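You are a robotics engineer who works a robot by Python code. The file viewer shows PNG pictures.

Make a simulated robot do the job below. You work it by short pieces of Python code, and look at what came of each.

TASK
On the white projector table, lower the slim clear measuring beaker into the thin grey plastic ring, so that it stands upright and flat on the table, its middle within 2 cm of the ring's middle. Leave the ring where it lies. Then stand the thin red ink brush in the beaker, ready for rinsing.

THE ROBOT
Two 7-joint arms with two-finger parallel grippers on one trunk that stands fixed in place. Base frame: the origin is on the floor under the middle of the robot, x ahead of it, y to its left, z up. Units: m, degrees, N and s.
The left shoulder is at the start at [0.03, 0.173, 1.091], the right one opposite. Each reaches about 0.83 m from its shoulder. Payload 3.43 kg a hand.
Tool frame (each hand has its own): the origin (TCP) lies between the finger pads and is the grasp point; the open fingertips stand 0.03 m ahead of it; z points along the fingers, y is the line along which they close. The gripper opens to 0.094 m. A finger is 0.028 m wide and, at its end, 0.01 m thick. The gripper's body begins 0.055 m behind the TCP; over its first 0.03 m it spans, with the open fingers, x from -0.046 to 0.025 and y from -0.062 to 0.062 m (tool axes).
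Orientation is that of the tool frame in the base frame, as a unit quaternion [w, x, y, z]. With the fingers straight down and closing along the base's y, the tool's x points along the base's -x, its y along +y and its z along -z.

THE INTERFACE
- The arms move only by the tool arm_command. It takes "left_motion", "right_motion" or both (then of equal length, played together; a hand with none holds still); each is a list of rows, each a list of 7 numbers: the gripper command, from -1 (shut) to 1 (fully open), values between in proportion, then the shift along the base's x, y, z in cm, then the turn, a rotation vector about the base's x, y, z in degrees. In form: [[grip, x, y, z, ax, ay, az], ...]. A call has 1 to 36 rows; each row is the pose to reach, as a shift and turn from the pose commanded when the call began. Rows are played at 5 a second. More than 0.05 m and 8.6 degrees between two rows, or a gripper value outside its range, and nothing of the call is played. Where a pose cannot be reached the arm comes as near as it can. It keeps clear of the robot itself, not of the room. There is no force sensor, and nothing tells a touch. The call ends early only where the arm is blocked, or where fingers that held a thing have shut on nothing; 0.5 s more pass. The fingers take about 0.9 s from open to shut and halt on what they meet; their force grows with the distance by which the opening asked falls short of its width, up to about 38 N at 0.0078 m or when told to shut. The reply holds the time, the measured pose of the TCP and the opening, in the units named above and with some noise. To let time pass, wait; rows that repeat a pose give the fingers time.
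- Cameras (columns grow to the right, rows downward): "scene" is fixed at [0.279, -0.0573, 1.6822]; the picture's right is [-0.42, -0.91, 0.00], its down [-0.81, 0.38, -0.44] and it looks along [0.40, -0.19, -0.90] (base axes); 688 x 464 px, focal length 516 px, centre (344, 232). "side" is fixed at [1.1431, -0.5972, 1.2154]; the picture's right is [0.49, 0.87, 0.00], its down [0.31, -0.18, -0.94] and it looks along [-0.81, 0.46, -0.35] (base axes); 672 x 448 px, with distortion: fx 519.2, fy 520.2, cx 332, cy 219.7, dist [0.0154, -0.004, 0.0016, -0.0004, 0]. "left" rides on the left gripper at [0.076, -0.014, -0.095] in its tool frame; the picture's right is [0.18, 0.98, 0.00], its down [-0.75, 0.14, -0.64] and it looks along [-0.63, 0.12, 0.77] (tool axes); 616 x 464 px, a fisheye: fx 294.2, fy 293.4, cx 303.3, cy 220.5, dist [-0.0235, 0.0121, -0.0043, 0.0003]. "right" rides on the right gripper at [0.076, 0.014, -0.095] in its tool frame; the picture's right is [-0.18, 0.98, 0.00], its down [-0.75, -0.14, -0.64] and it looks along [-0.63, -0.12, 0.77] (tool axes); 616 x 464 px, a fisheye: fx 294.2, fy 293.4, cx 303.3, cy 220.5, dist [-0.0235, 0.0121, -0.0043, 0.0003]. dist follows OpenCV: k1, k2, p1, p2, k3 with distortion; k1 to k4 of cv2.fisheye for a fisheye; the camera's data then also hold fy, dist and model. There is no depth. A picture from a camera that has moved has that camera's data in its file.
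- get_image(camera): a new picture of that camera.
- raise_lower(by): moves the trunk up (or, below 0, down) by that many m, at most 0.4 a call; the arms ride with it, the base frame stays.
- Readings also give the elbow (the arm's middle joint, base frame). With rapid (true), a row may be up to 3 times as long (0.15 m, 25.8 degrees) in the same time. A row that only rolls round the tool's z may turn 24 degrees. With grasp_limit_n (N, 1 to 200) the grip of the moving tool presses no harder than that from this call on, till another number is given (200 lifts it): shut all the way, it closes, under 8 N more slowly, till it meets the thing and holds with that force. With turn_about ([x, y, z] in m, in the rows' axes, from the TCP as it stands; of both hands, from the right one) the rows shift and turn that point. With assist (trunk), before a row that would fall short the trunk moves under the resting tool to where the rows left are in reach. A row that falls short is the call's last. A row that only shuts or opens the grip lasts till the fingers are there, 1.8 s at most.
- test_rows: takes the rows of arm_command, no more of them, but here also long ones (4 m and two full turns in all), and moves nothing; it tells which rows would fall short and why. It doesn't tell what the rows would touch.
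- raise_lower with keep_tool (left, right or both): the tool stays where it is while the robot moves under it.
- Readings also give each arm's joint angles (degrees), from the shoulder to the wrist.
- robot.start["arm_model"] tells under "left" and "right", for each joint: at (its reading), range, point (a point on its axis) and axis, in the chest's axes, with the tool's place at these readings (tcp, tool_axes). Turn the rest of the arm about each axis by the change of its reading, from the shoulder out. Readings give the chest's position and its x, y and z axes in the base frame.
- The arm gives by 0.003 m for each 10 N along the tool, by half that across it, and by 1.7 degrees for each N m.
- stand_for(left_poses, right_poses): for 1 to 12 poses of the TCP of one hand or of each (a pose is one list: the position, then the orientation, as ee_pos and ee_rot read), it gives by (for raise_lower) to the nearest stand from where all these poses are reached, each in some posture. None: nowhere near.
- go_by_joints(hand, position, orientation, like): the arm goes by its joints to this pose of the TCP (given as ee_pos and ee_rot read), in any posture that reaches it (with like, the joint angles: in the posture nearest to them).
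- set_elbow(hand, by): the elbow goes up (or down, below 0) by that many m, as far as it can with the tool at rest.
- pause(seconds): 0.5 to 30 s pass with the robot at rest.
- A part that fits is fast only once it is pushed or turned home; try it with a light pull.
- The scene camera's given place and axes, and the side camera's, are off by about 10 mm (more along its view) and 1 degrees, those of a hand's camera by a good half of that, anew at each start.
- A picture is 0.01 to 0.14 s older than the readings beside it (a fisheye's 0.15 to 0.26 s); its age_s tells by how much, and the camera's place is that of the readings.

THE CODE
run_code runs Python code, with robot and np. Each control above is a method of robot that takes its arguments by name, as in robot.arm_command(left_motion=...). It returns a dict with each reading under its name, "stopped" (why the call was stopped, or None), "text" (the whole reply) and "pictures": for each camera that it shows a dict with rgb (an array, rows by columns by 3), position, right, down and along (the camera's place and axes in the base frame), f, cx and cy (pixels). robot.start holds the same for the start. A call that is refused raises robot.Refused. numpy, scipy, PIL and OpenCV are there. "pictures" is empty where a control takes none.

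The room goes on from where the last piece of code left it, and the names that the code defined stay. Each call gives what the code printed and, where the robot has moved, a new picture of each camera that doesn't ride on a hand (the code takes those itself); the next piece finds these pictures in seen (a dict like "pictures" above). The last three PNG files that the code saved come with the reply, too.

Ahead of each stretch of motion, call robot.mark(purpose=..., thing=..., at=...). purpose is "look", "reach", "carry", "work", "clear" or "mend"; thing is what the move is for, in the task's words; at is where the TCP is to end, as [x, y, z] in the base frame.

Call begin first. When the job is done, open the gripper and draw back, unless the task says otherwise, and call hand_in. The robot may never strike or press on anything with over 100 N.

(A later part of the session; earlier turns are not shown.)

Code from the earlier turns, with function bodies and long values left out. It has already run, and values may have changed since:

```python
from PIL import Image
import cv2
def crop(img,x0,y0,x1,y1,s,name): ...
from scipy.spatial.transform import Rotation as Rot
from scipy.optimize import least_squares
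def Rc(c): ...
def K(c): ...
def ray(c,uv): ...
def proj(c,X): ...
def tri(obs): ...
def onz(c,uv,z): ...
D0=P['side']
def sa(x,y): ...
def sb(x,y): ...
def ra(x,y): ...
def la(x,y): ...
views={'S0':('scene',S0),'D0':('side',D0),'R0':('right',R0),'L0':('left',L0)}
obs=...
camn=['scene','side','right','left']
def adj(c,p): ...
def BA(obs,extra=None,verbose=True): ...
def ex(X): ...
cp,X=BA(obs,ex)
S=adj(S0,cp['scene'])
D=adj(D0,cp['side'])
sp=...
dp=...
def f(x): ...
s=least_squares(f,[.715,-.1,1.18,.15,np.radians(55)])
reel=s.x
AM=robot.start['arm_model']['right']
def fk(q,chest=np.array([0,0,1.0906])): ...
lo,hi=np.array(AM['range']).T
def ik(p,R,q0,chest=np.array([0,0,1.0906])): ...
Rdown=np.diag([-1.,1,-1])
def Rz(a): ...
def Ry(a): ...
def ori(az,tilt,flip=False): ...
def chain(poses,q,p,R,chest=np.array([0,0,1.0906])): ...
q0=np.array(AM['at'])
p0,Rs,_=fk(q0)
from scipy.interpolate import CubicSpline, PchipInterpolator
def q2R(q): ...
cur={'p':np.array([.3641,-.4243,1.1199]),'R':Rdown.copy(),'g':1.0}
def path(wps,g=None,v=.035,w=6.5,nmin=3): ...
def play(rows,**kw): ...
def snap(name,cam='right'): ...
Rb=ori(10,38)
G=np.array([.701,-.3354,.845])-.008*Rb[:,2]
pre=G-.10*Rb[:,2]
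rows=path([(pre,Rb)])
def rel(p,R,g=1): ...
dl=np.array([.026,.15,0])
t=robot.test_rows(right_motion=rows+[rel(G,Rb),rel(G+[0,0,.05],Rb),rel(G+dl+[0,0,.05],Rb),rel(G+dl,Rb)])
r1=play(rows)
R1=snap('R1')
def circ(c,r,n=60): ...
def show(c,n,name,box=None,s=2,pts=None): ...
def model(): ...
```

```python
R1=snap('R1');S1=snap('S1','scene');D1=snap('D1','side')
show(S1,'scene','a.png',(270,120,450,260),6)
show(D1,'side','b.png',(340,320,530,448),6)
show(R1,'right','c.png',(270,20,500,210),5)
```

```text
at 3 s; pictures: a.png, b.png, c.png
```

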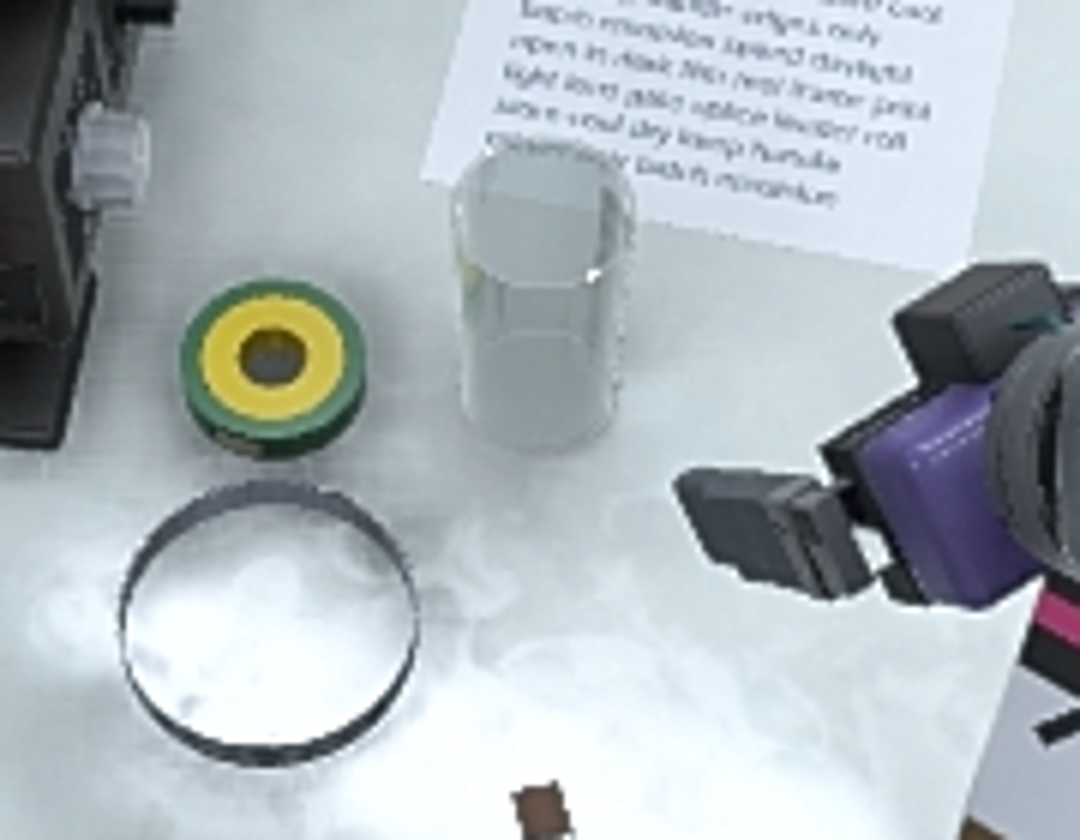

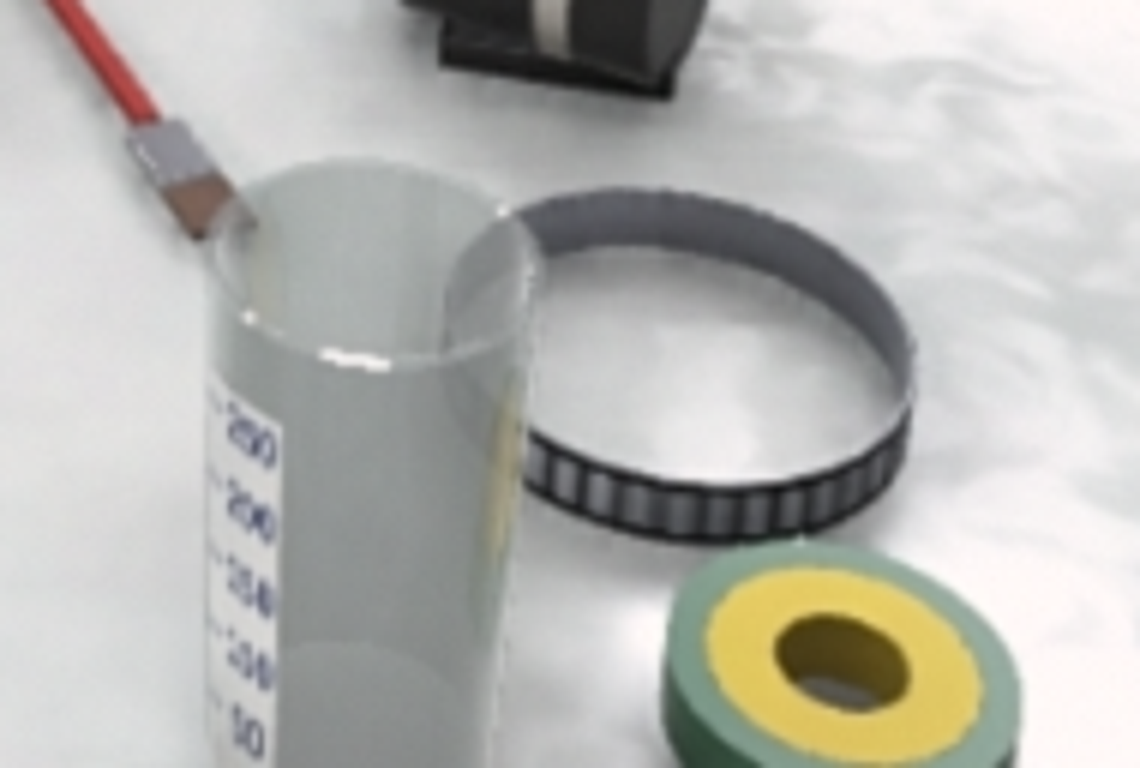

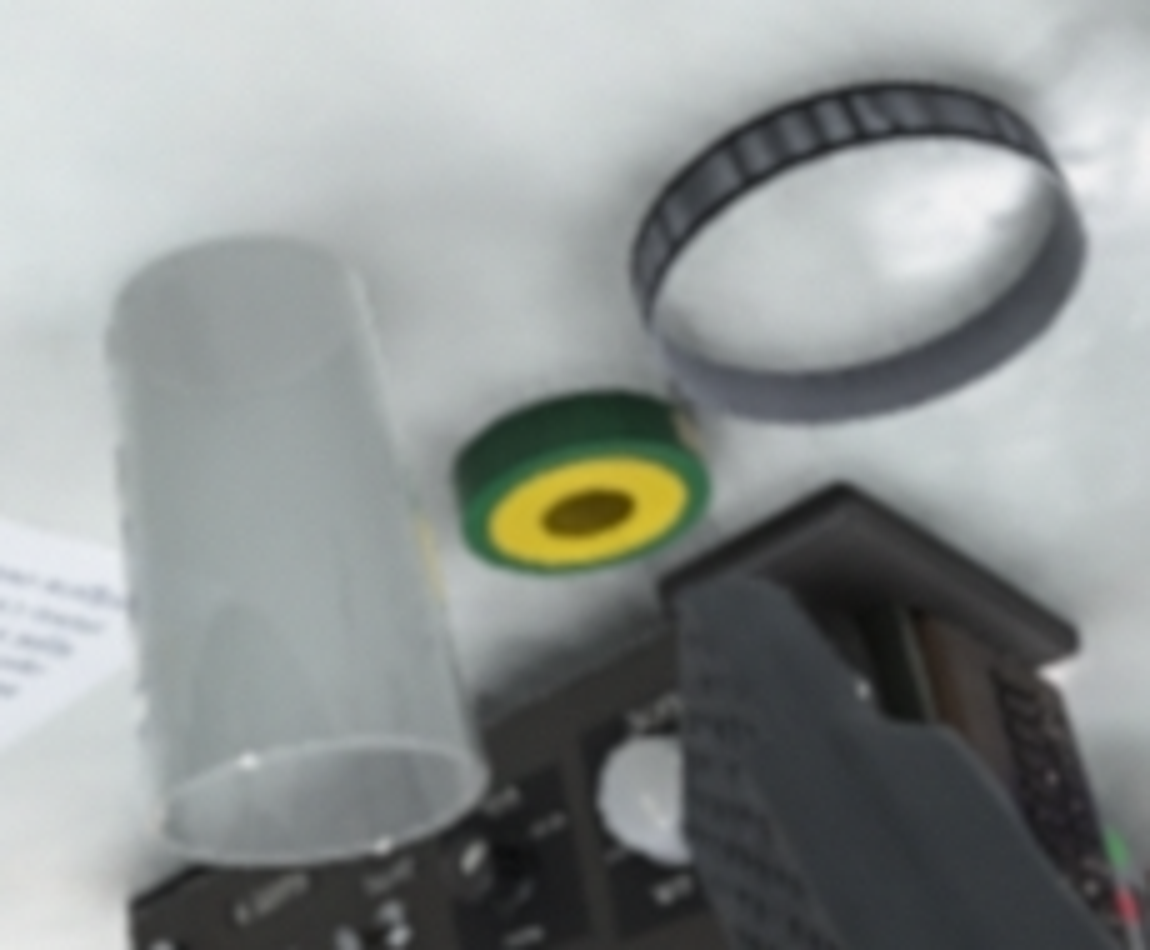

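```python
def cv(x0,y0,s): return lambda x,y:(x0+(x+.5)/s-.5,y0+(y+.5)/s-.5)
a,b,c=cv(270,120,6),cv(340,320,6),cv(270,20,5);c2=cv(0,0,2)
obs+=[('bt2','S1',a(544,212),.6),('bt2','D1',b(376,262),.8),('bt2','R1',c(325,799),.8),('bb2','S1',a(539,388),.6),('bb2','R1',c(235,316),1),
('tape','R1',c(589,512),.6),('ringtop','R1',c(868,288),1.5),('corner2','R1',c2(170,387),.7),
('pbase','R1',c(842,481),1),('pbase','S1',a(58,449),1),('pbase','D0',(460+214/3,1246/3),2),
('paper','R1',c2(352,207),.8),('paper','S0',sa(853,130),.6)]
def ex(X): return [(X['corner'][2]-X['corner2'][2])/.001,(X['corner'][2]-X['paper'][2])/.001,(X['corner'][2]+.002-X['beakerbot'][2])/.002,(X['corner'][2]+.002-X['bb2'][2])/.002,(X['corner'][2]+.004-X['brush_end'][2])/.001,*( (X['beakertop']-X['beakerbot'])[:2]/.001),*( (X['bt2']-X['bb2'])[:2]/.001)]
cp,X=BA(obs,ex)
B=(X['bt2']+X['bb2'])/2
qn=np.array(r1['right_joint angles'])
for az,tl in [(10,38),(10,48),(5,50),(5,55)]:
    Rb=ori(az,tl);G=np.array([B[0],B[1],X['bt2'][2]-.03])-.008*Rb[:,2];dl=np.r_[(X['ringtop']-B)[:2],0]
    print(az,tl,'cam',G+Rb@[.076,.014,-.095],G+dl+Rb@[.076,.014,-.095]);chain([(G,Rb),(G+dl,Rb)],qn,cur['p'],cur['R'])
    print(robot.test_rows(right_motion=[rel(G,Rb),rel(G+[0,0,.05],Rb),rel(G+dl+[0,0,.05],Rb),rel(G+dl,Rb)])['text'])
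```

```text
cost 54.608837589387925
scene [-0.0005  0.0043 -0.0065] [ 0.0133 -0.8275 -0.4098]
side [-0.0011  0.0101  0.0047] [-0.1275 -0.1288 -0.5149]
right [-0.0012  0.004   0.0099] [ 0.0715 -0.3657 -0.0075]
left [ 0.0009 -0.0004  0.0061] [-0.0457  0.0269  0.1654]
bb2 [ 0.7805 -0.3091  0.7559] [0.0033 0.0028 0.0034]
beakerbot [ 0.7078 -0.3357  0.7623] [0.003  0.0028 0.0032]
beakertop [ 0.7072 -0.3362  0.8695] [0.0029 0.0027 0.0027]
brush_end [ 0.4641 -0.2099  0.7663] [0.0025 0.0027 0.0033]
brush_tip [ 0.6428 -0.2416  0.7663] [0.0028 0.0027 0.0032]
bt2 [ 0.7805 -0.3081  0.8675] [0.0032 0.0026 0.0026]
corner [ 0.4272 -0.2148  0.7618] [0.0026 0.0027 0.0033]
corner2 [ 0.9568 -0.7404  0.7622] [0.0056 0.0061 0.0034]
ferr [ 0.6239 -0.2377  0.7672] [0.0027 0.0027 0.0032]
paper [ 0.7644 -0.4627  0.7628] [0.0037 0.0035 0.0034]
pbase [ 0.8257 -0.145   0.7683] [0.0034 0.0031 0.0033]
ringtop [ 0.7328 -0.1851  0.7761] [0.0029 0.0028 0.0031]
tape [ 0.8223 -0.2246  0.7797] [0.0032 0.0027 0.003 ]
res ('bb2', 'S1') [0.9232 1.7725]
res ('bb2', 'R1') [1.5976 4.3316]
10 38 cam [ 0.6566 -0.3162  0.8719] [ 0.609  -0.1927  0.8719]
[ 0.7756 -0.3094  0.8438] [ 17.  86.   5.  13.  -6.  40. -32.] 20.2 elbow [ 0.34 -0.25  1.05]
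[ 0.728  -0.186   0.8438] [  2.  70.  -9.  56.  -1.  16. -19.] 13.5 elbow [ 0.34 -0.22  1.16]
right hand would fall short: row 1, 2 (row 1: the arm is stretched; short by 0.029 m and 0.0 degrees; another posture of the arm reaches the last pose; with assist the robot looks for a place from which the rows are in reach)
10 48 cam [ 0.6526 -0.3169  0.8499] [ 0.6049 -0.1935  0.8499]
[ 0.7746 -0.3096  0.8428] [ 20.  89.  20.  13. -10.  32. -40.] 2.0 elbow [ 0.34 -0.26  1.03]
[ 0.727  -0.1862  0.8428] [  7.  68.  -1.  66.  -5.  -1. -21.] 0.0 elbow [ 0.34 -0.24  1.16]
every row is in reach
5 50 cam [ 0.652  -0.3058  0.8455] [ 0.6043 -0.1823  0.8455]
[ 0.7744 -0.3091  0.8426] [ 21.  82.  14.  30. -12.  19. -30.] 0.0 elbow [ 0.34 -0.28  1.07]
[ 0.7267 -0.1857  0.8426] [  2.  68.  -9.  68.  -1.  -7. -15.] 0.0 elbow [ 0.34 -0.22  1.17]
every row is in reach
5 55 cam [ 0.6518 -0.3058  0.8343] [ 0.6041 -0.1823  0.8343]
[ 0.774  -0.3092  0.8421] [ 24.  80.  20.  37. -14.  10. -34.] 0.0 elbow [ 0.33 -0.29  1.07]
[ 0.7263 -0.1857  0.8421] [  7.  68.  -2.  71.   3. -15. -25.] 0.0 elbow [ 0.34 -0.24  1.16]
every row is in reach
at 3 s; pictures: scene, side
```

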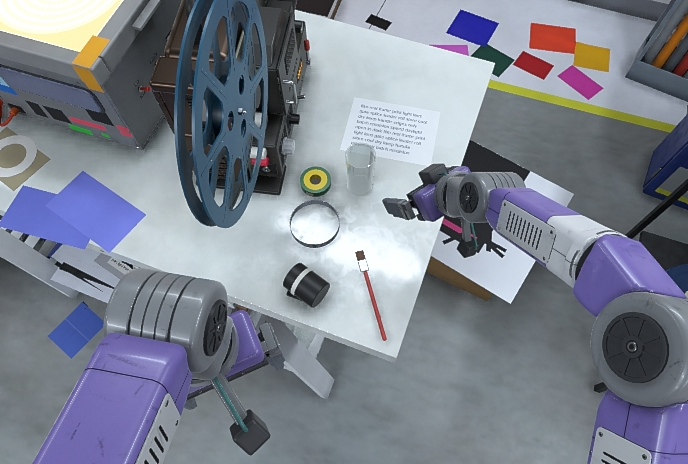

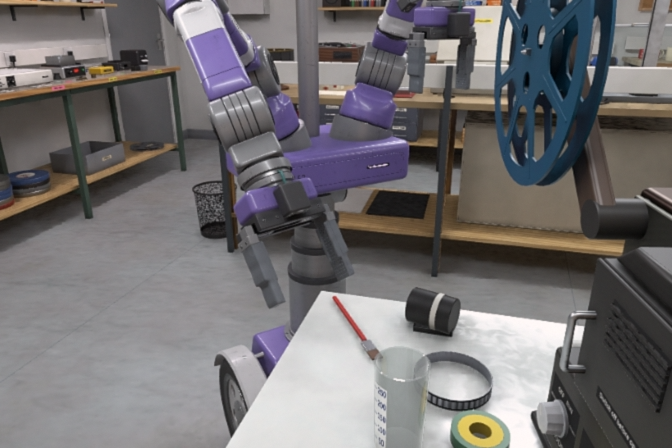

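```python
obs=[o for o in obs if o[0] not in('bb2','beakerbot','bt2','beakertop','ringtop')]
edges=[]
def E(name,v,f,pts): 
    for p in pts: edges.append((name,v,f(*p)))
E('rt','R1',c,[(652,330),(680,255),(780,175),(920,136),(1030,158),(1086,245),(1040,330),(930,398),(810,423),(700,398)])
E('rb','R1',c,[(631,270),(680,175),(780,108),(900,80),(1000,98),(800,372),(920,342),(1020,255)])
E('rt','D1',b,[(560,200),(650,187),(770,210),(870,280),(916,370),(850,455),(720,485),(600,465)])
E('rb','D1',b,[(720,547),(840,520),(600,528),(650,246),(780,275)])
E('rt','S1',a,[(270,478),(180,510),(360,508),(120,620),(420,620),(270,744)])
E('rb','S1',a,[(270,768),(270,502)])
E('bt','R1',c,[(162,822),(230,763),(330,738),(430,742),(490,775),(420,833),(300,863),(210,855)])
E('bb','R1',c,[(113,305),(160,258),(250,233),(320,245)])
E('bt','D1',b,[(205,250),(270,178),(360,155),(470,185),(546,270),(490,345),(390,372),(270,340)])
E('bt','S1',a,[(450,210),(545,134),(637,212),(545,290)])
E('bb','S1',a,[(540,452),(480,430),(600,430)])
E('ot','D0',sb,[(137,330),(265,256),(393,330),(265,406)])
E('ob','D0',sb,[(265,791),(190,770),(345,768)])
E('ot','S0',sa,[(578,202),(656,135),(735,202),(656,270)])
E('ob','S0',sa,[(640,397)])
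known=[]
sv=cv(100,0,3)
for h,pp in (('right',[(96,333),(318,319)]),('left',[(947,279),(1090,267)])):
    for s_,u in zip((-1,1),pp): known.append((np.array(robot.start[h+'_ee_pos'])+[0,s_*.052,-.03],'D0',sv(*u),1.5))
known.append((np.array(robot.start['right_ee_pos'])+[0,.052,-.03],'S0',cv(520,180,6)(200,675),2))
pR=np.array(r1['right_ee_pos']);RR=q2R(r1['right_ee_rot'])
known+=[(pR+RR@[0,-.052,.03],'D1',(277,304),1.5),(pR+RR@[0,.052,.03],'D1',(346,277),1.5),(pR+RR@[0,.052,.03],'S1',a(693,520),2)]
def BA2(zc={'corner':0,'corner2':0,'paper':0,'brush_end':.004}):
    names=sorted({o[0] for o in obs})
    X0=np.array([tri([(views[v][1],uv) for n,v,uv,s in obs if n==k])[0] for k in names])
    used=sorted({o[1] for o in obs}|{e[1] for e in edges}|{k[1] for k in known});hv=[v for v in used if v[0] in 'RL']
    g0=[.765,.73,.185*-1,.05,.014,.78,-.308,.029,.027,.108,.705,-.336];ng=len(g0);nv=6*len(hv)
    def un(x):
        return {n:x[6*i:6*i+6] for i,n in enumerate(camn)},x[24:24+ng],dict(zip(hv,x[24+ng:24+ng+nv].reshape(-1,6))),dict(zip(names,x[24+ng+nv:].reshape(-1,3)))
    def f(x):
        cp,g,vp,X=un(x)
        cs={v:adj(views[v][1],cp[views[v][0]]+vp.get(v,0)) for v in used}
        r=[(proj(cs[v],X[n])[0]-uv)/s for n,v,uv,s in obs]+[(proj(cs[v],Y)[0]-uv)/s for Y,v,uv,s in known]
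        C={'rt':([g[1],g[2],g[0]+g[4]],g[3]),'rb':([g[1],g[2],g[0]],g[3]),'bt':([g[5],g[6],g[0]+g[9]],g[7]),'bb':([g[5],g[6],g[0]],g[8]),'ot':([g[10],g[11],g[0]+g[9]],g[7]),'ob':([g[10],g[11],g[0]],g[8])}
        cache={}
        for n,v,uv in edges:
            if (n,v) not in cache: cache[n,v]=proj(cs[v],circ(*C[n],n=181))
            U=cache[n,v];M=(U[1:]+U[:-1])/2;i=np.argmin(((M-uv)**2).sum(1));t=U[i+1]-U[i];t=t/np.linalg.norm(t);d=uv-M[i]
            r.append([(t[0]*d[1]-t[1]*d[0])/.7])
        for n in camn:
            k=1 if n in('scene','side') else .55
            r.append(cp[n]/(k*np.array([.006,.006,.01,.011,.011,.011])))
        for v in hv: r.append(vp[v]/np.array([.0007]*3+[.002]*3))
        r.append([(X[k][2]-g[0]-z)/.001 for k,z in zc.items()])
        return np.concatenate(r)
    s=least_squares(f,np.r_[np.zeros(24),g0,np.zeros(nv),X0.ravel()],x_scale=.01,max_nfev=12)
    sd=np.sqrt(np.diag(np.linalg.inv(s.jac.T@s.jac)));cp,g,vp,X=un(s.x);_,sg,_,sX=un(sd)
    print('cost',s.cost,len(s.fun)-len(s.x))
    for n in camn: print(n,cp[n][:3],np.degrees(cp[n][3:]))
    print('g',g,'\n',sg)
    for n in names: print(n,X[n],sX[n])
    for i,o in enumerate(obs+known):
        if np.abs(s.fun[2*i:2*i+2]).max()>1.5: print('res',o[:2],s.fun[2*i:2*i+2]*o[3])
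    return cp,g,X
cp,g,X=BA2()
def model(): return np.vstack([circ([g[5],g[6],g[0]+g[9]],g[7]),circ([g[5],g[6],g[0]],g[8]),circ([g[1],g[2],g[0]+g[4]],g[3]),*X.values()])
def tips(r): 
    w=r['right_gripper_width']/2;return np.array([np.array(r['right_ee_pos'])+q2R(r['right_ee_rot'])@[x,s*w,.03] for s in(-1,1) for x in np.linspace(-.014,.014,8)])
show(R1,'right','a.png',(160,20,500,260),4,np.vstack([model(),tips(r1)]))
```

```text
cost 177.89889635366768 114
scene [ 0.015   0.0019 -0.0065] [-0.2037 -1.9415  0.0683]
side [-0.0044  0.0041 -0.0003] [-0.4202  0.3671 -0.533 ]
right [0.0007 0.0045 0.0147] [ 0.1754  0.1147 -0.0933]
left [ 0.0021 -0.0004  0.0078] [-0.0378  0.2374  0.0467]
g [ 0.7636  0.7357 -0.1803  0.0489  0.016   0.7782 -0.3049  0.03    0.0321
  0.1055  0.7048 -0.3325] 
 [0.0016 0.0016 0.0015 0.0003 0.0004 0.0016 0.0013 0.0002 0.0006 0.0008
 0.0016 0.0012]
brush_end [ 0.465  -0.2057  0.7672] [0.0017 0.0014 0.0017]
brush_tip [ 0.6433 -0.2373  0.7657] [0.0017 0.0014 0.0017]
corner [ 0.4283 -0.2107  0.7627] [0.0017 0.0014 0.0017]
corner2 [ 0.9537 -0.726   0.7646] [0.004  0.0037 0.0018]
ferr [ 0.6245 -0.2333  0.7667] [0.0017 0.0014 0.0017]
paper [ 0.7639 -0.4558  0.7655] [0.0023 0.0018 0.0019]
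pbase [ 0.8282 -0.1403  0.7676] [0.0022 0.0021 0.0022]
tape [ 0.8239 -0.2203  0.7793] [0.0017 0.0016 0.0017]
res ('corner2', 'S0') [-1.369  -1.9873]
res ('tape', 'R1') [-0.6685 -1.1462]
res ('corner2', 'R1') [-0.5865 -1.6291]
res ('paper', 'R1') [-0.9227 -2.9093]
res ('paper', 'S0') [-1.2361 -2.13  ]
res (array([ 0.3636, -0.4764,  1.09  ]), 'D0') [ 1.7588 -2.2814]
res (array([ 0.3636, -0.3724,  1.09  ]), 'D0') [ 0.5345 -2.4631]
res (array([ 0.3636, -0.3724,  1.09  ]), 'S0') [ 4.1633 -1.8248]
at 3 s; pictures: a.png
```

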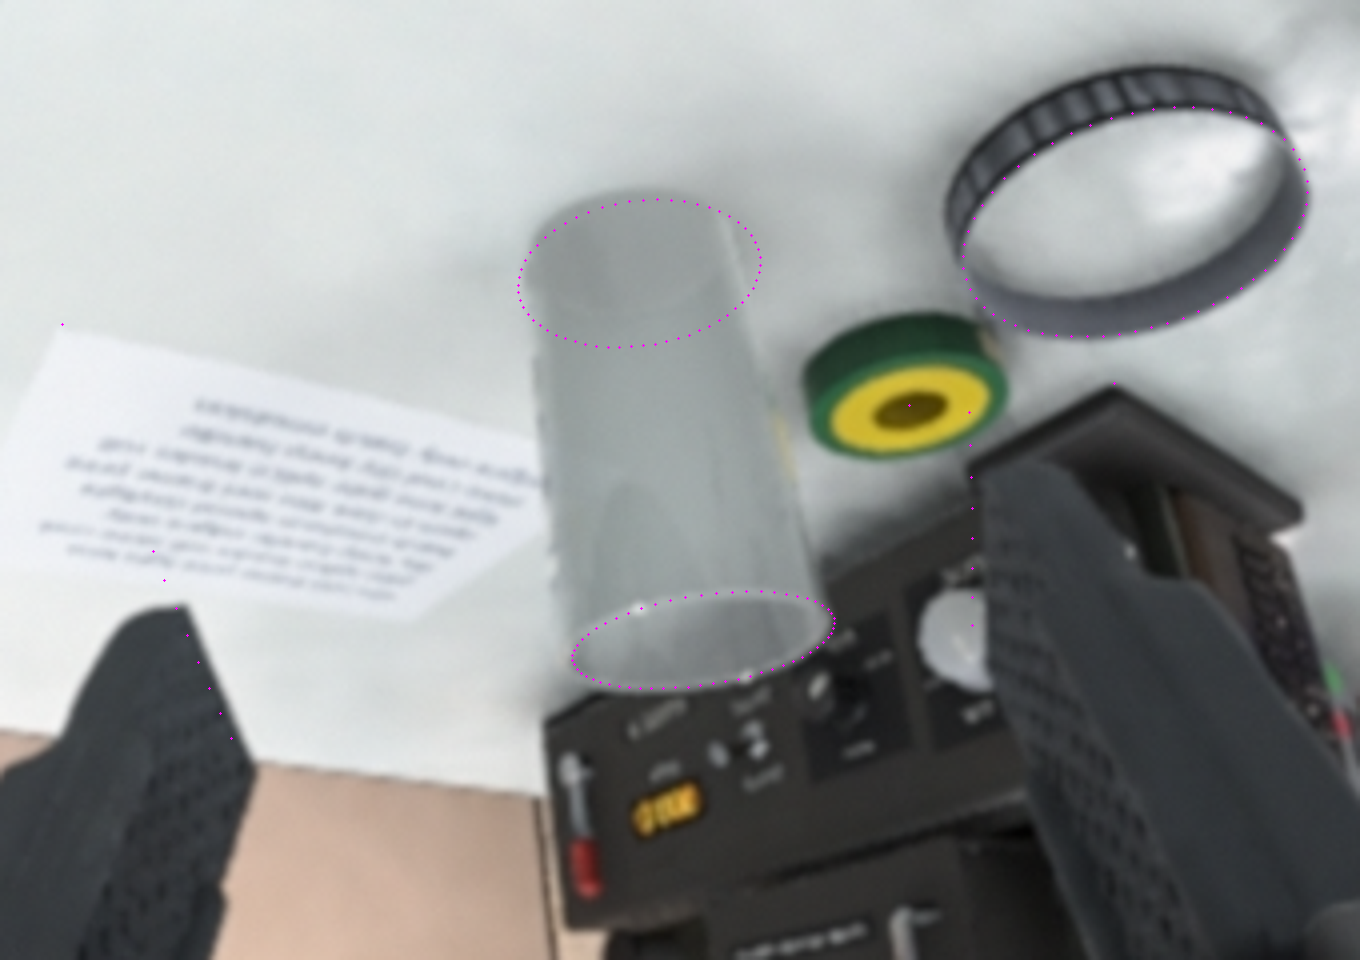

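```python
print({k:v for k,v in R1.items() if k!='rgb'})
print(pR+RR@[.076,.014,-.095], RR@[-.63,-.12,.77])
cpz={n:np.zeros(6) for n in camn}
cpk=cp;cp=cpz
show(R1,'right','a.png',(160,20,500,260),4,np.vstack([model(),tips(r1)]))
cp=cpk
show(S1,'scene','b.png',(270,120,450,260),6,np.vstack([model(),tips(r1)]))
show(D1,'side','c.png',(230,230,530,448),4,np.vstack([model(),tips(r1)]))
edges_all=list(edges);edges=[e for e in edges if e[0] not in('bb',) or e[1]!='R1']
_=BA2()
```

```text
{'position': array([ 0.5158, -0.3537,  0.9577]), 'right': array([-0.0296,  0.9928,  0.1159]), 'down': array([ 0.2231, -0.1064,  0.969 ]), 'along': array([ 0.9743,  0.0546, -0.2182]), 'f': 294.2, 'cx': 303.3, 'cy': 220.5, 'fy': 293.4, 'dist': array([-0.0235,  0.0121, -0.0043,  0.0003]), 'model': 'fisheye', 'age_s': 0.185}
[ 0.5172 -0.3537  0.9568] [ 0.9758  0.0548 -0.2215]
cost 76.8216741528377 110
scene [ 0.0018  0.004  -0.0123] [-0.0207 -1.0533 -0.3   ]
side [0.0016 0.0153 0.0056] [ 0.4409 -0.1295 -0.3646]
right [-0.0004  0.0071  0.008 ] [ 0.3089 -0.2207 -0.1736]
left [0.0028 0.0003 0.004 ] [-0.0875  0.0351  0.1358]
g [ 0.7652  0.7326 -0.1827  0.0493  0.0155  0.7803 -0.3064  0.0301  0.0275
  0.1044  0.7071 -0.334 ] 
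 [0.0016 0.0016 0.0015 0.0003 0.0004 0.0016 0.0013 0.0002 0.0007 0.0008
 0.0016 0.0012]
brush_end [ 0.463  -0.2074  0.7695] [0.0017 0.0014 0.0017]
brush_tip [ 0.6423 -0.2394  0.7683] [0.0017 0.0014 0.0017]
corner [ 0.4261 -0.2123  0.7651] [0.0017 0.0014 0.0017]
corner2 [ 0.9551 -0.7377  0.7656] [0.0041 0.0039 0.0018]
ferr [ 0.6234 -0.2354  0.7693] [0.0017 0.0014 0.0017]
paper [ 0.7628 -0.4615  0.7661] [0.0024 0.0019 0.0018]
pbase [ 0.8256 -0.1429  0.7688] [0.0022 0.0021 0.0022]
tape [ 0.8222 -0.2228  0.7805] [0.0017 0.0016 0.0017]
res ('paper', 'R1') [-0.381 -1.529]
res ('paper', 'S0') [-0.5193 -1.1238]
res (array([ 0.3636, -0.3724,  1.09  ]), 'S0') [ 3.6069 -1.4214]
at 3 s; pictures: a.png, b.png, c.png
```

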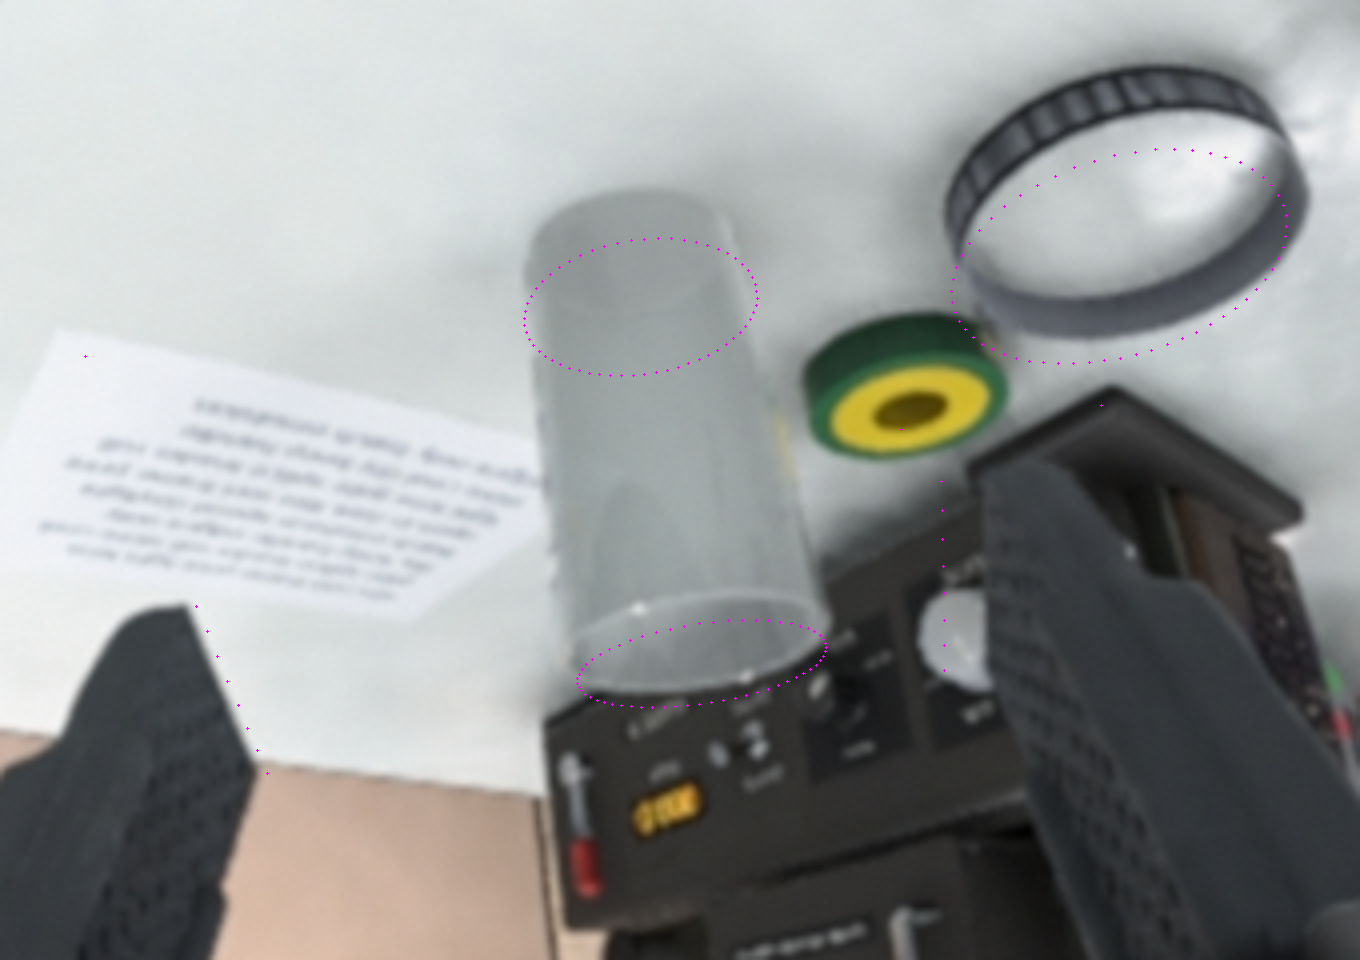

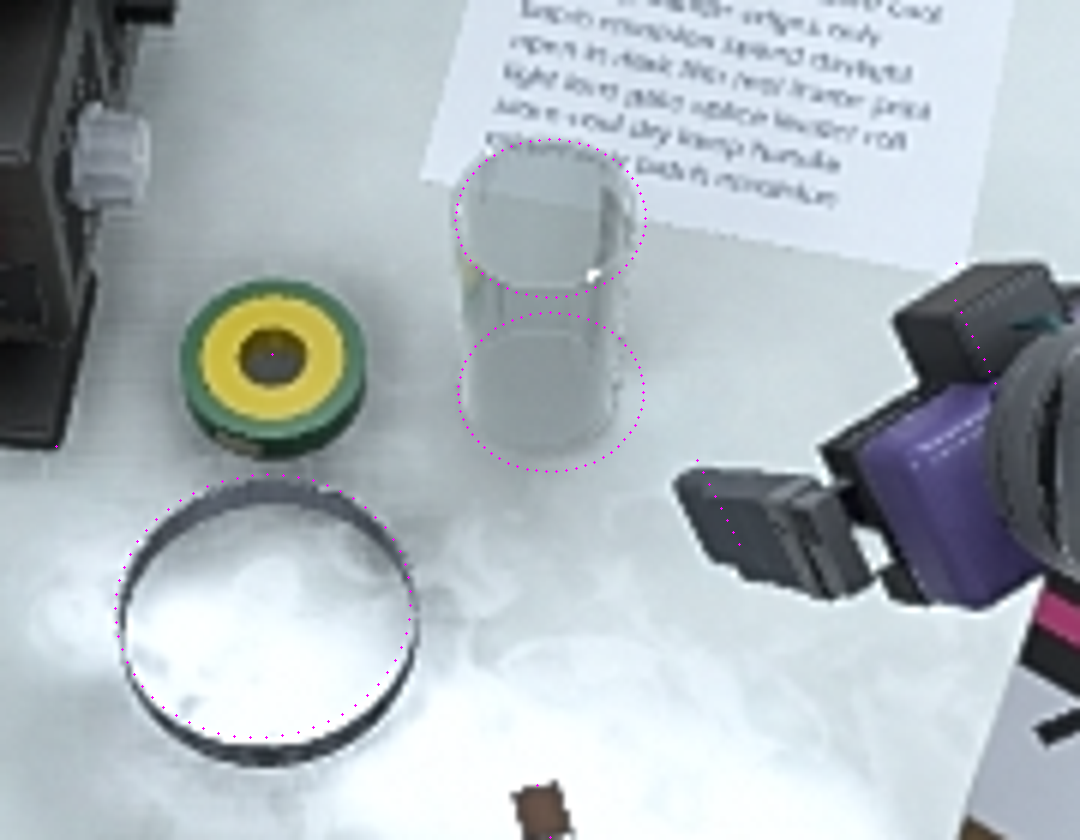

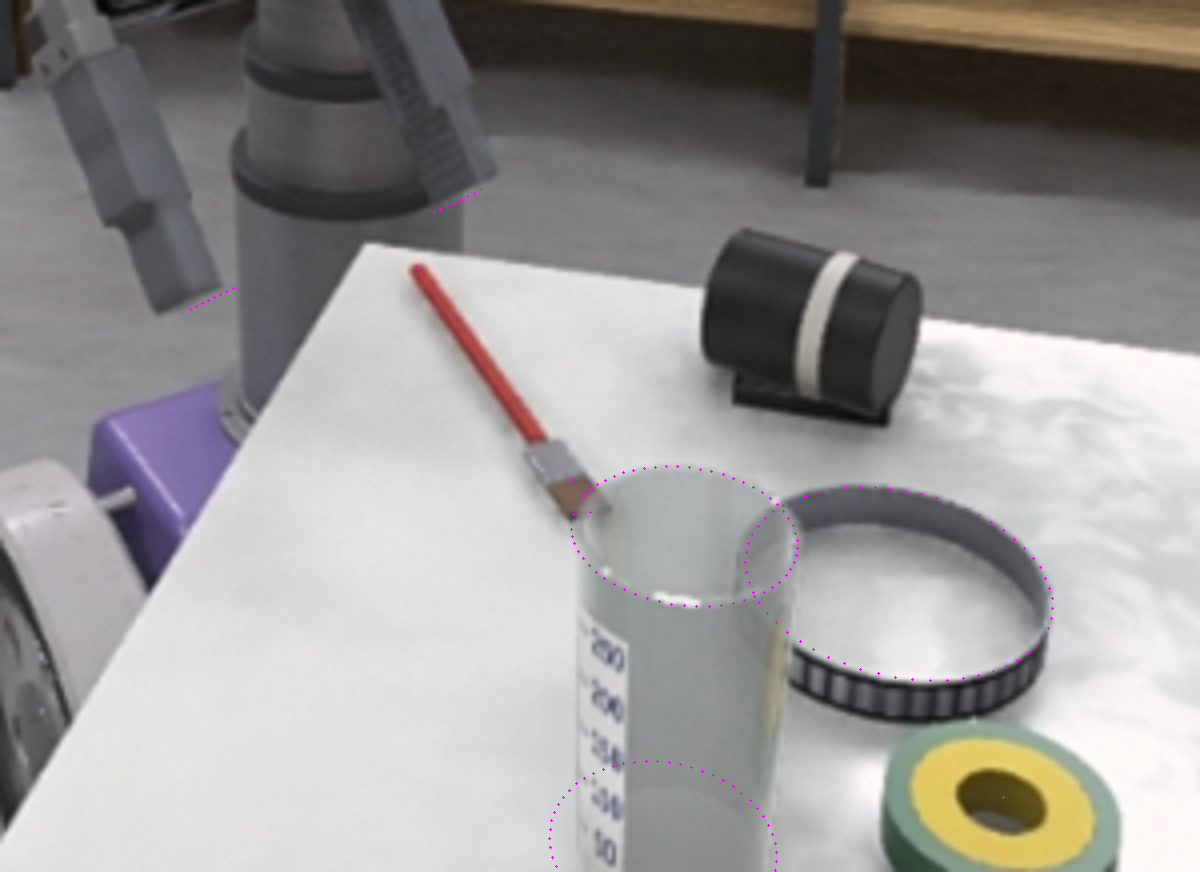

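```python
cp,g,X=_
cs={v:adj(c_,cp[n]) for v,(n,c_) in views.items()}
print('foot new',tri([(cs['R1'],c(235,318)),(cs['S1'],a(539,388))]))
print('top new',tri([(cs['R1'],c(325,803)),(cs['S1'],a(544,212)),(cs['D1'],b(376,260))]))
print('foot old',tri([(cs['S0'],sa(641,342)),(cs['D0'],sb(268,710))]))
print('top old',tri([(cs['S0'],sa(656,202)),(cs['D0'],sb(265,328))]))
for z in(.75,.755,.76,.765,.77):
    print(z,'D1 far',onz(cs['D1'],b(345,641),z),'D0 far',onz(cs['D0'],sb(265,636),z),'D0 near',onz(cs['D0'],sb(265,791),z),'R1 near',onz(cs['R1'],c(230,234),z),'R1 far',onz(cs['R1'],c(235,395),z))
def enh(c_,box,s,name):
    x0,y0,x1,y1=box;im=c_[y0:y1,x0:x1].astype(float);lo_,hi_=np.percentile(im,[8,99]);im=np.clip((im-lo_)/(hi_-lo_)*255,0,255).astype(np.uint8)
    Image.fromarray(im).resize(((x1-x0)*s,(y1-y0)*s),Image.BICUBIC).save(name)
enh(R1['rgb'],(270,40,360,150),8,'a.png');enh(S1['rgb'],(335,135,385,205),12,'b.png');enh(D0['rgb'],(305,310,385,440),8,'c.png')
```

```text
foot new (array([ 0.7907, -0.3088,  0.7443]), [0.0023, 0.0023])
top new (array([ 0.7817, -0.3063,  0.8694]), [0.0015, 0.0007, 0.0012])
foot old (array([ 0.7068, -0.3333,  0.7636]), [0.0013, 0.0013])
top old (array([ 0.7069, -0.3339,  0.8704]), [0.0002, 0.0002])
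0.75 D1 far [ 0.7472 -0.2803  0.75  ] D0 far [ 0.6698 -0.3107  0.75  ] D0 near [ 0.7174 -0.3387  0.75  ] R1 near [ 0.7528 -0.3116  0.75  ] R1 far [ 0.8112 -0.3068  0.75  ]
0.755 D1 far [ 0.7516 -0.2838  0.755 ] D0 far [ 0.6751 -0.3138  0.755 ] D0 near [ 0.7222 -0.3415  0.755 ] R1 near [ 0.7474 -0.3126  0.755 ] R1 far [ 0.8045 -0.3079  0.755 ]
0.76 D1 far [ 0.756  -0.2873  0.76  ] D0 far [ 0.6804 -0.317   0.76  ] D0 near [ 0.7269 -0.3444  0.76  ] R1 near [ 0.7421 -0.3136  0.76  ] R1 far [ 0.7978 -0.309   0.76  ]
0.765 D1 far [ 0.7604 -0.2908  0.765 ] D0 far [ 0.6856 -0.3202  0.765 ] D0 near [ 0.7317 -0.3473  0.765 ] R1 near [ 0.7367 -0.3146  0.765 ] R1 far [ 0.791  -0.3101  0.765 ]
0.77 D1 far [ 0.7648 -0.2943  0.77  ] D0 far [ 0.6909 -0.3234  0.77  ] D0 near [ 0.7364 -0.3501  0.77  ] R1 near [ 0.7314 -0.3156  0.77  ] R1 far [ 0.7843 -0.3112  0.77  ]
at 3 s; pictures: a.png, b.png, c.png
```

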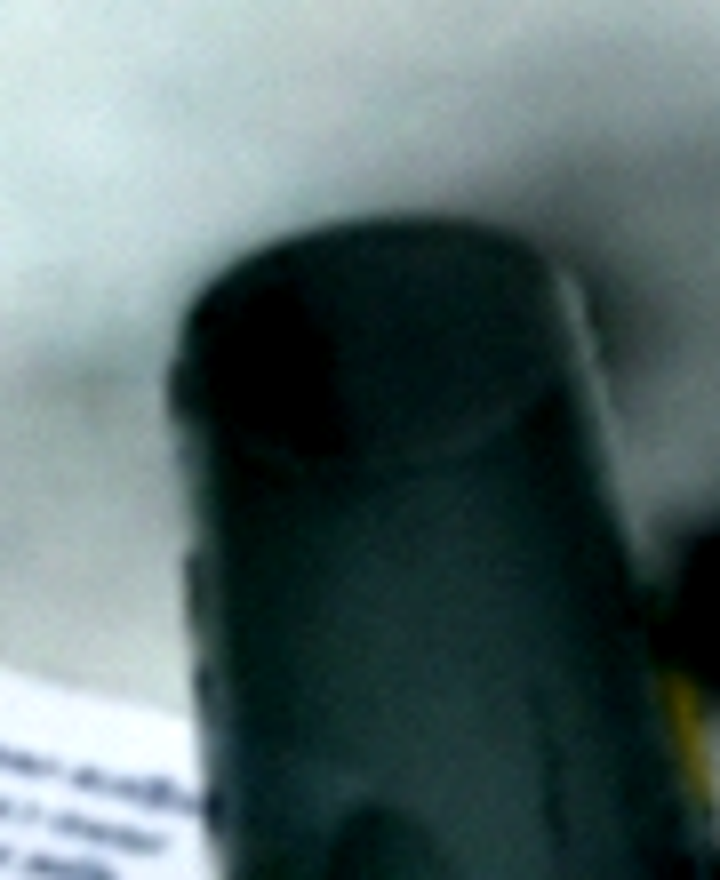

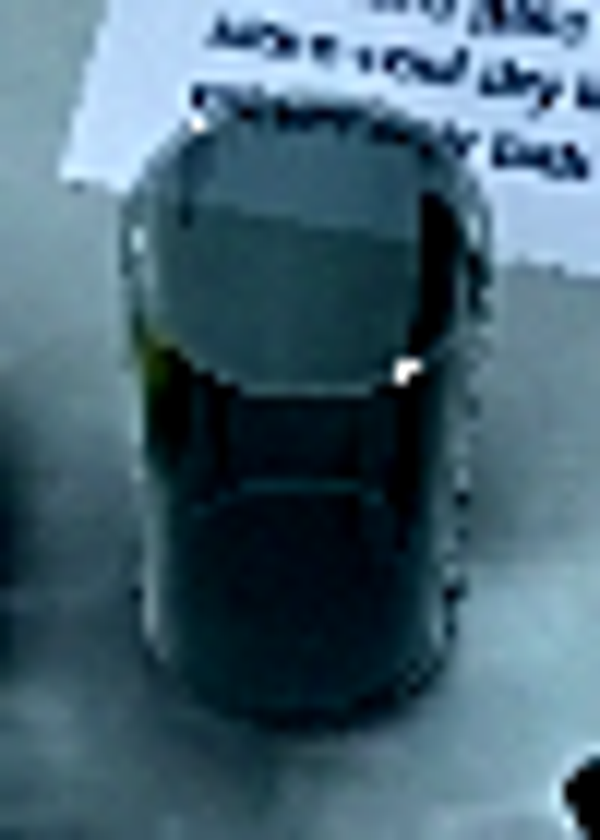

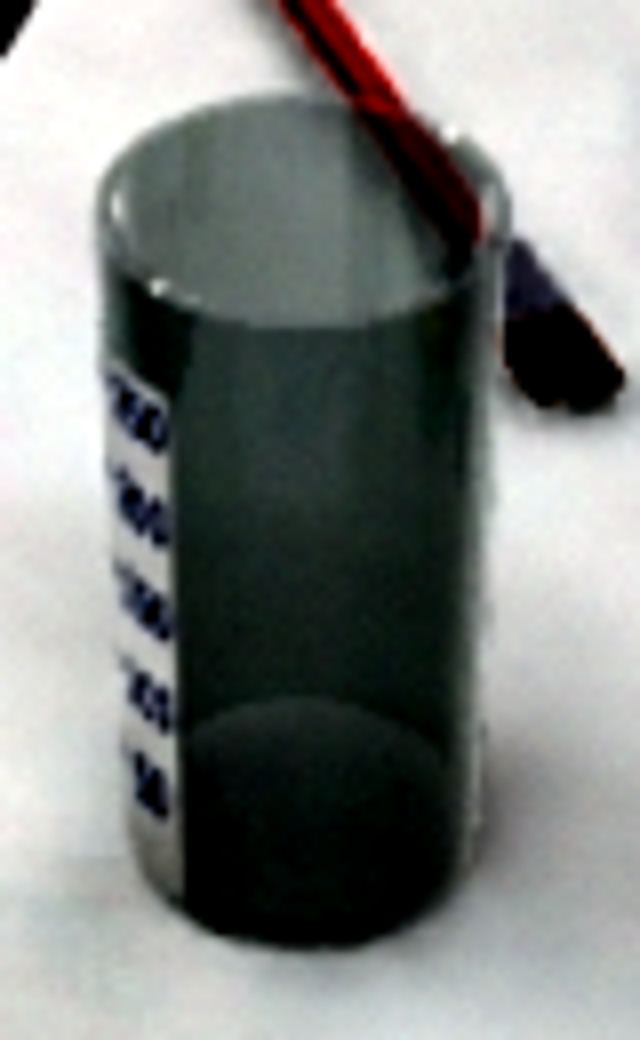

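```python
rr=robot.get_image(camera='right');print(rr['text'],r1['clock'])
R2=snap('R2');S2=snap('S2','scene');D2=snap('D2','side')
def dif(A,B,box,s,name):
    x0,y0,x1,y1=box;A=A['rgb'][y0:y1,x0:x1].astype(float);B=B['rgb'][y0:y1,x0:x1].astype(float)
    im=np.hstack([A,B,np.clip(128+3*(A-B),0,255)]).astype(np.uint8);Image.fromarray(im).resize((im.shape[1]*s,im.shape[0]*s),Image.BICUBIC).save(name)
dif(R1,R2,(270,20,420,210),3,'a.png');dif(S1,S2,(290,130,400,260),4,'b.png');dif(D1,D2,(360,330,470,448),4,'c.png')
```

```text
taken 2.8
at 3 s; pictures: a.png, b.png, c.png
```

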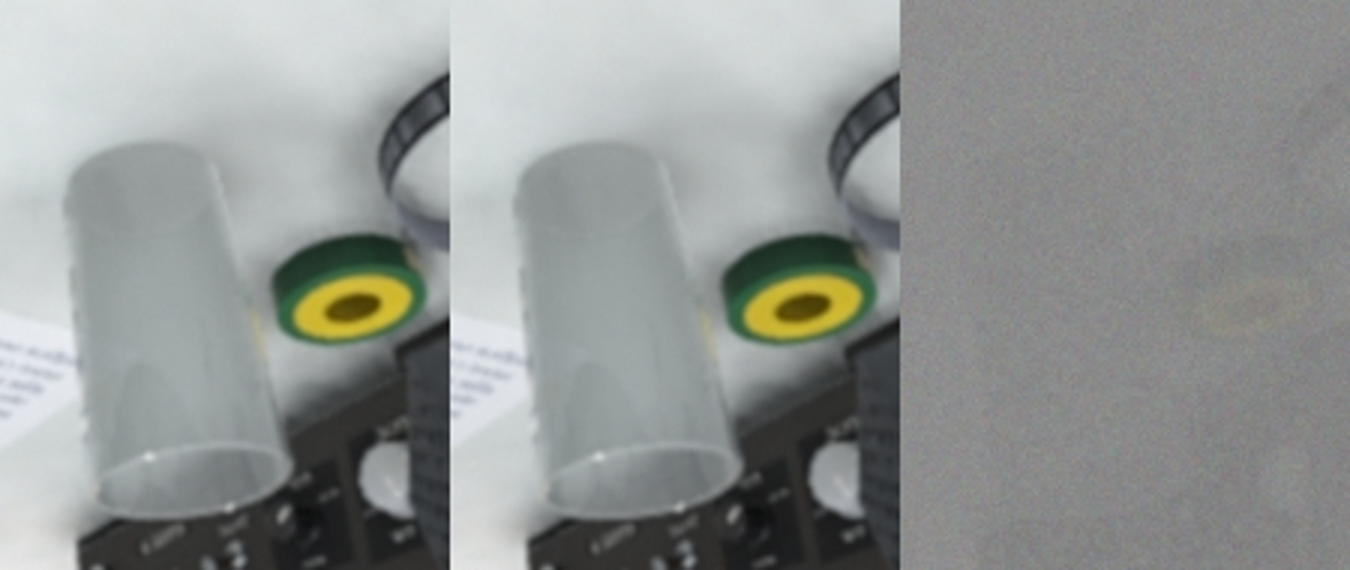

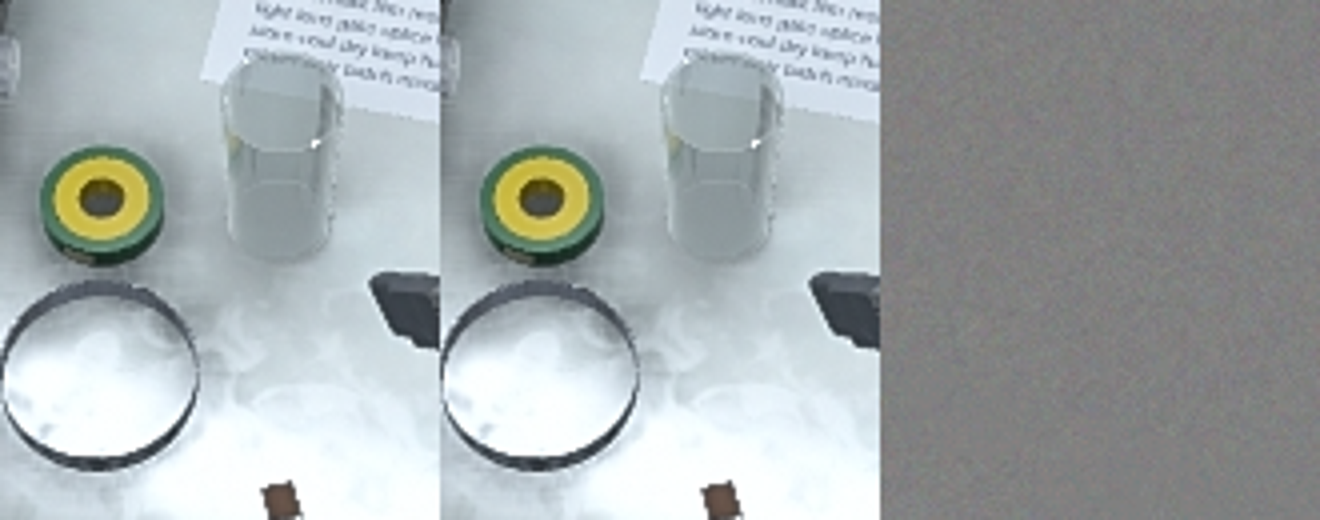

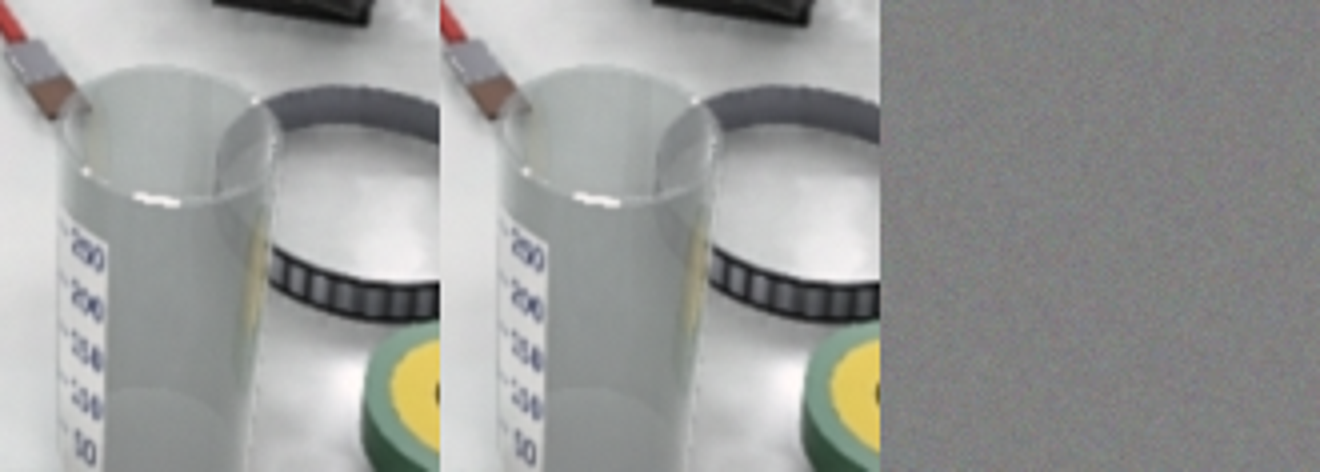

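```python
Rb=ori(5,52);G=np.array([.781,-.3063,.840])-.008*Rb[:,2]
robot.mark(purpose='reach',thing='slim clear measuring beaker',at=G.tolist())
r2=play(path([(G-.085*Rb[:,2],Rb)]))
R2=snap('R2');S2=snap('S2','scene');D2=snap('D2','side')
show(R2,'right','a.png',(200,0,560,240),4,np.vstack([model(),tips(r2)]))
show(S2,'scene','b.png',(270,120,450,260),6,np.vstack([model(),tips(r2)]))
show(D2,'side','c.png',(230,230,530,448),4,np.vstack([model(),tips(r2)]))
```

```text
stopped None n 5 pos [0.7078, -0.3121, 0.8985] err [-0.0002  0.0006  0.0012] [-0.0457 -0.1571  0.0776] w 0.0941 [24.4, 57.1, 11.6, 72.2, -11.6, -1.3, -26.1] [-0.0, 0.0001, 1.0906]
at 4 s; pictures: scene, side, a.png, b.png, c.png
```

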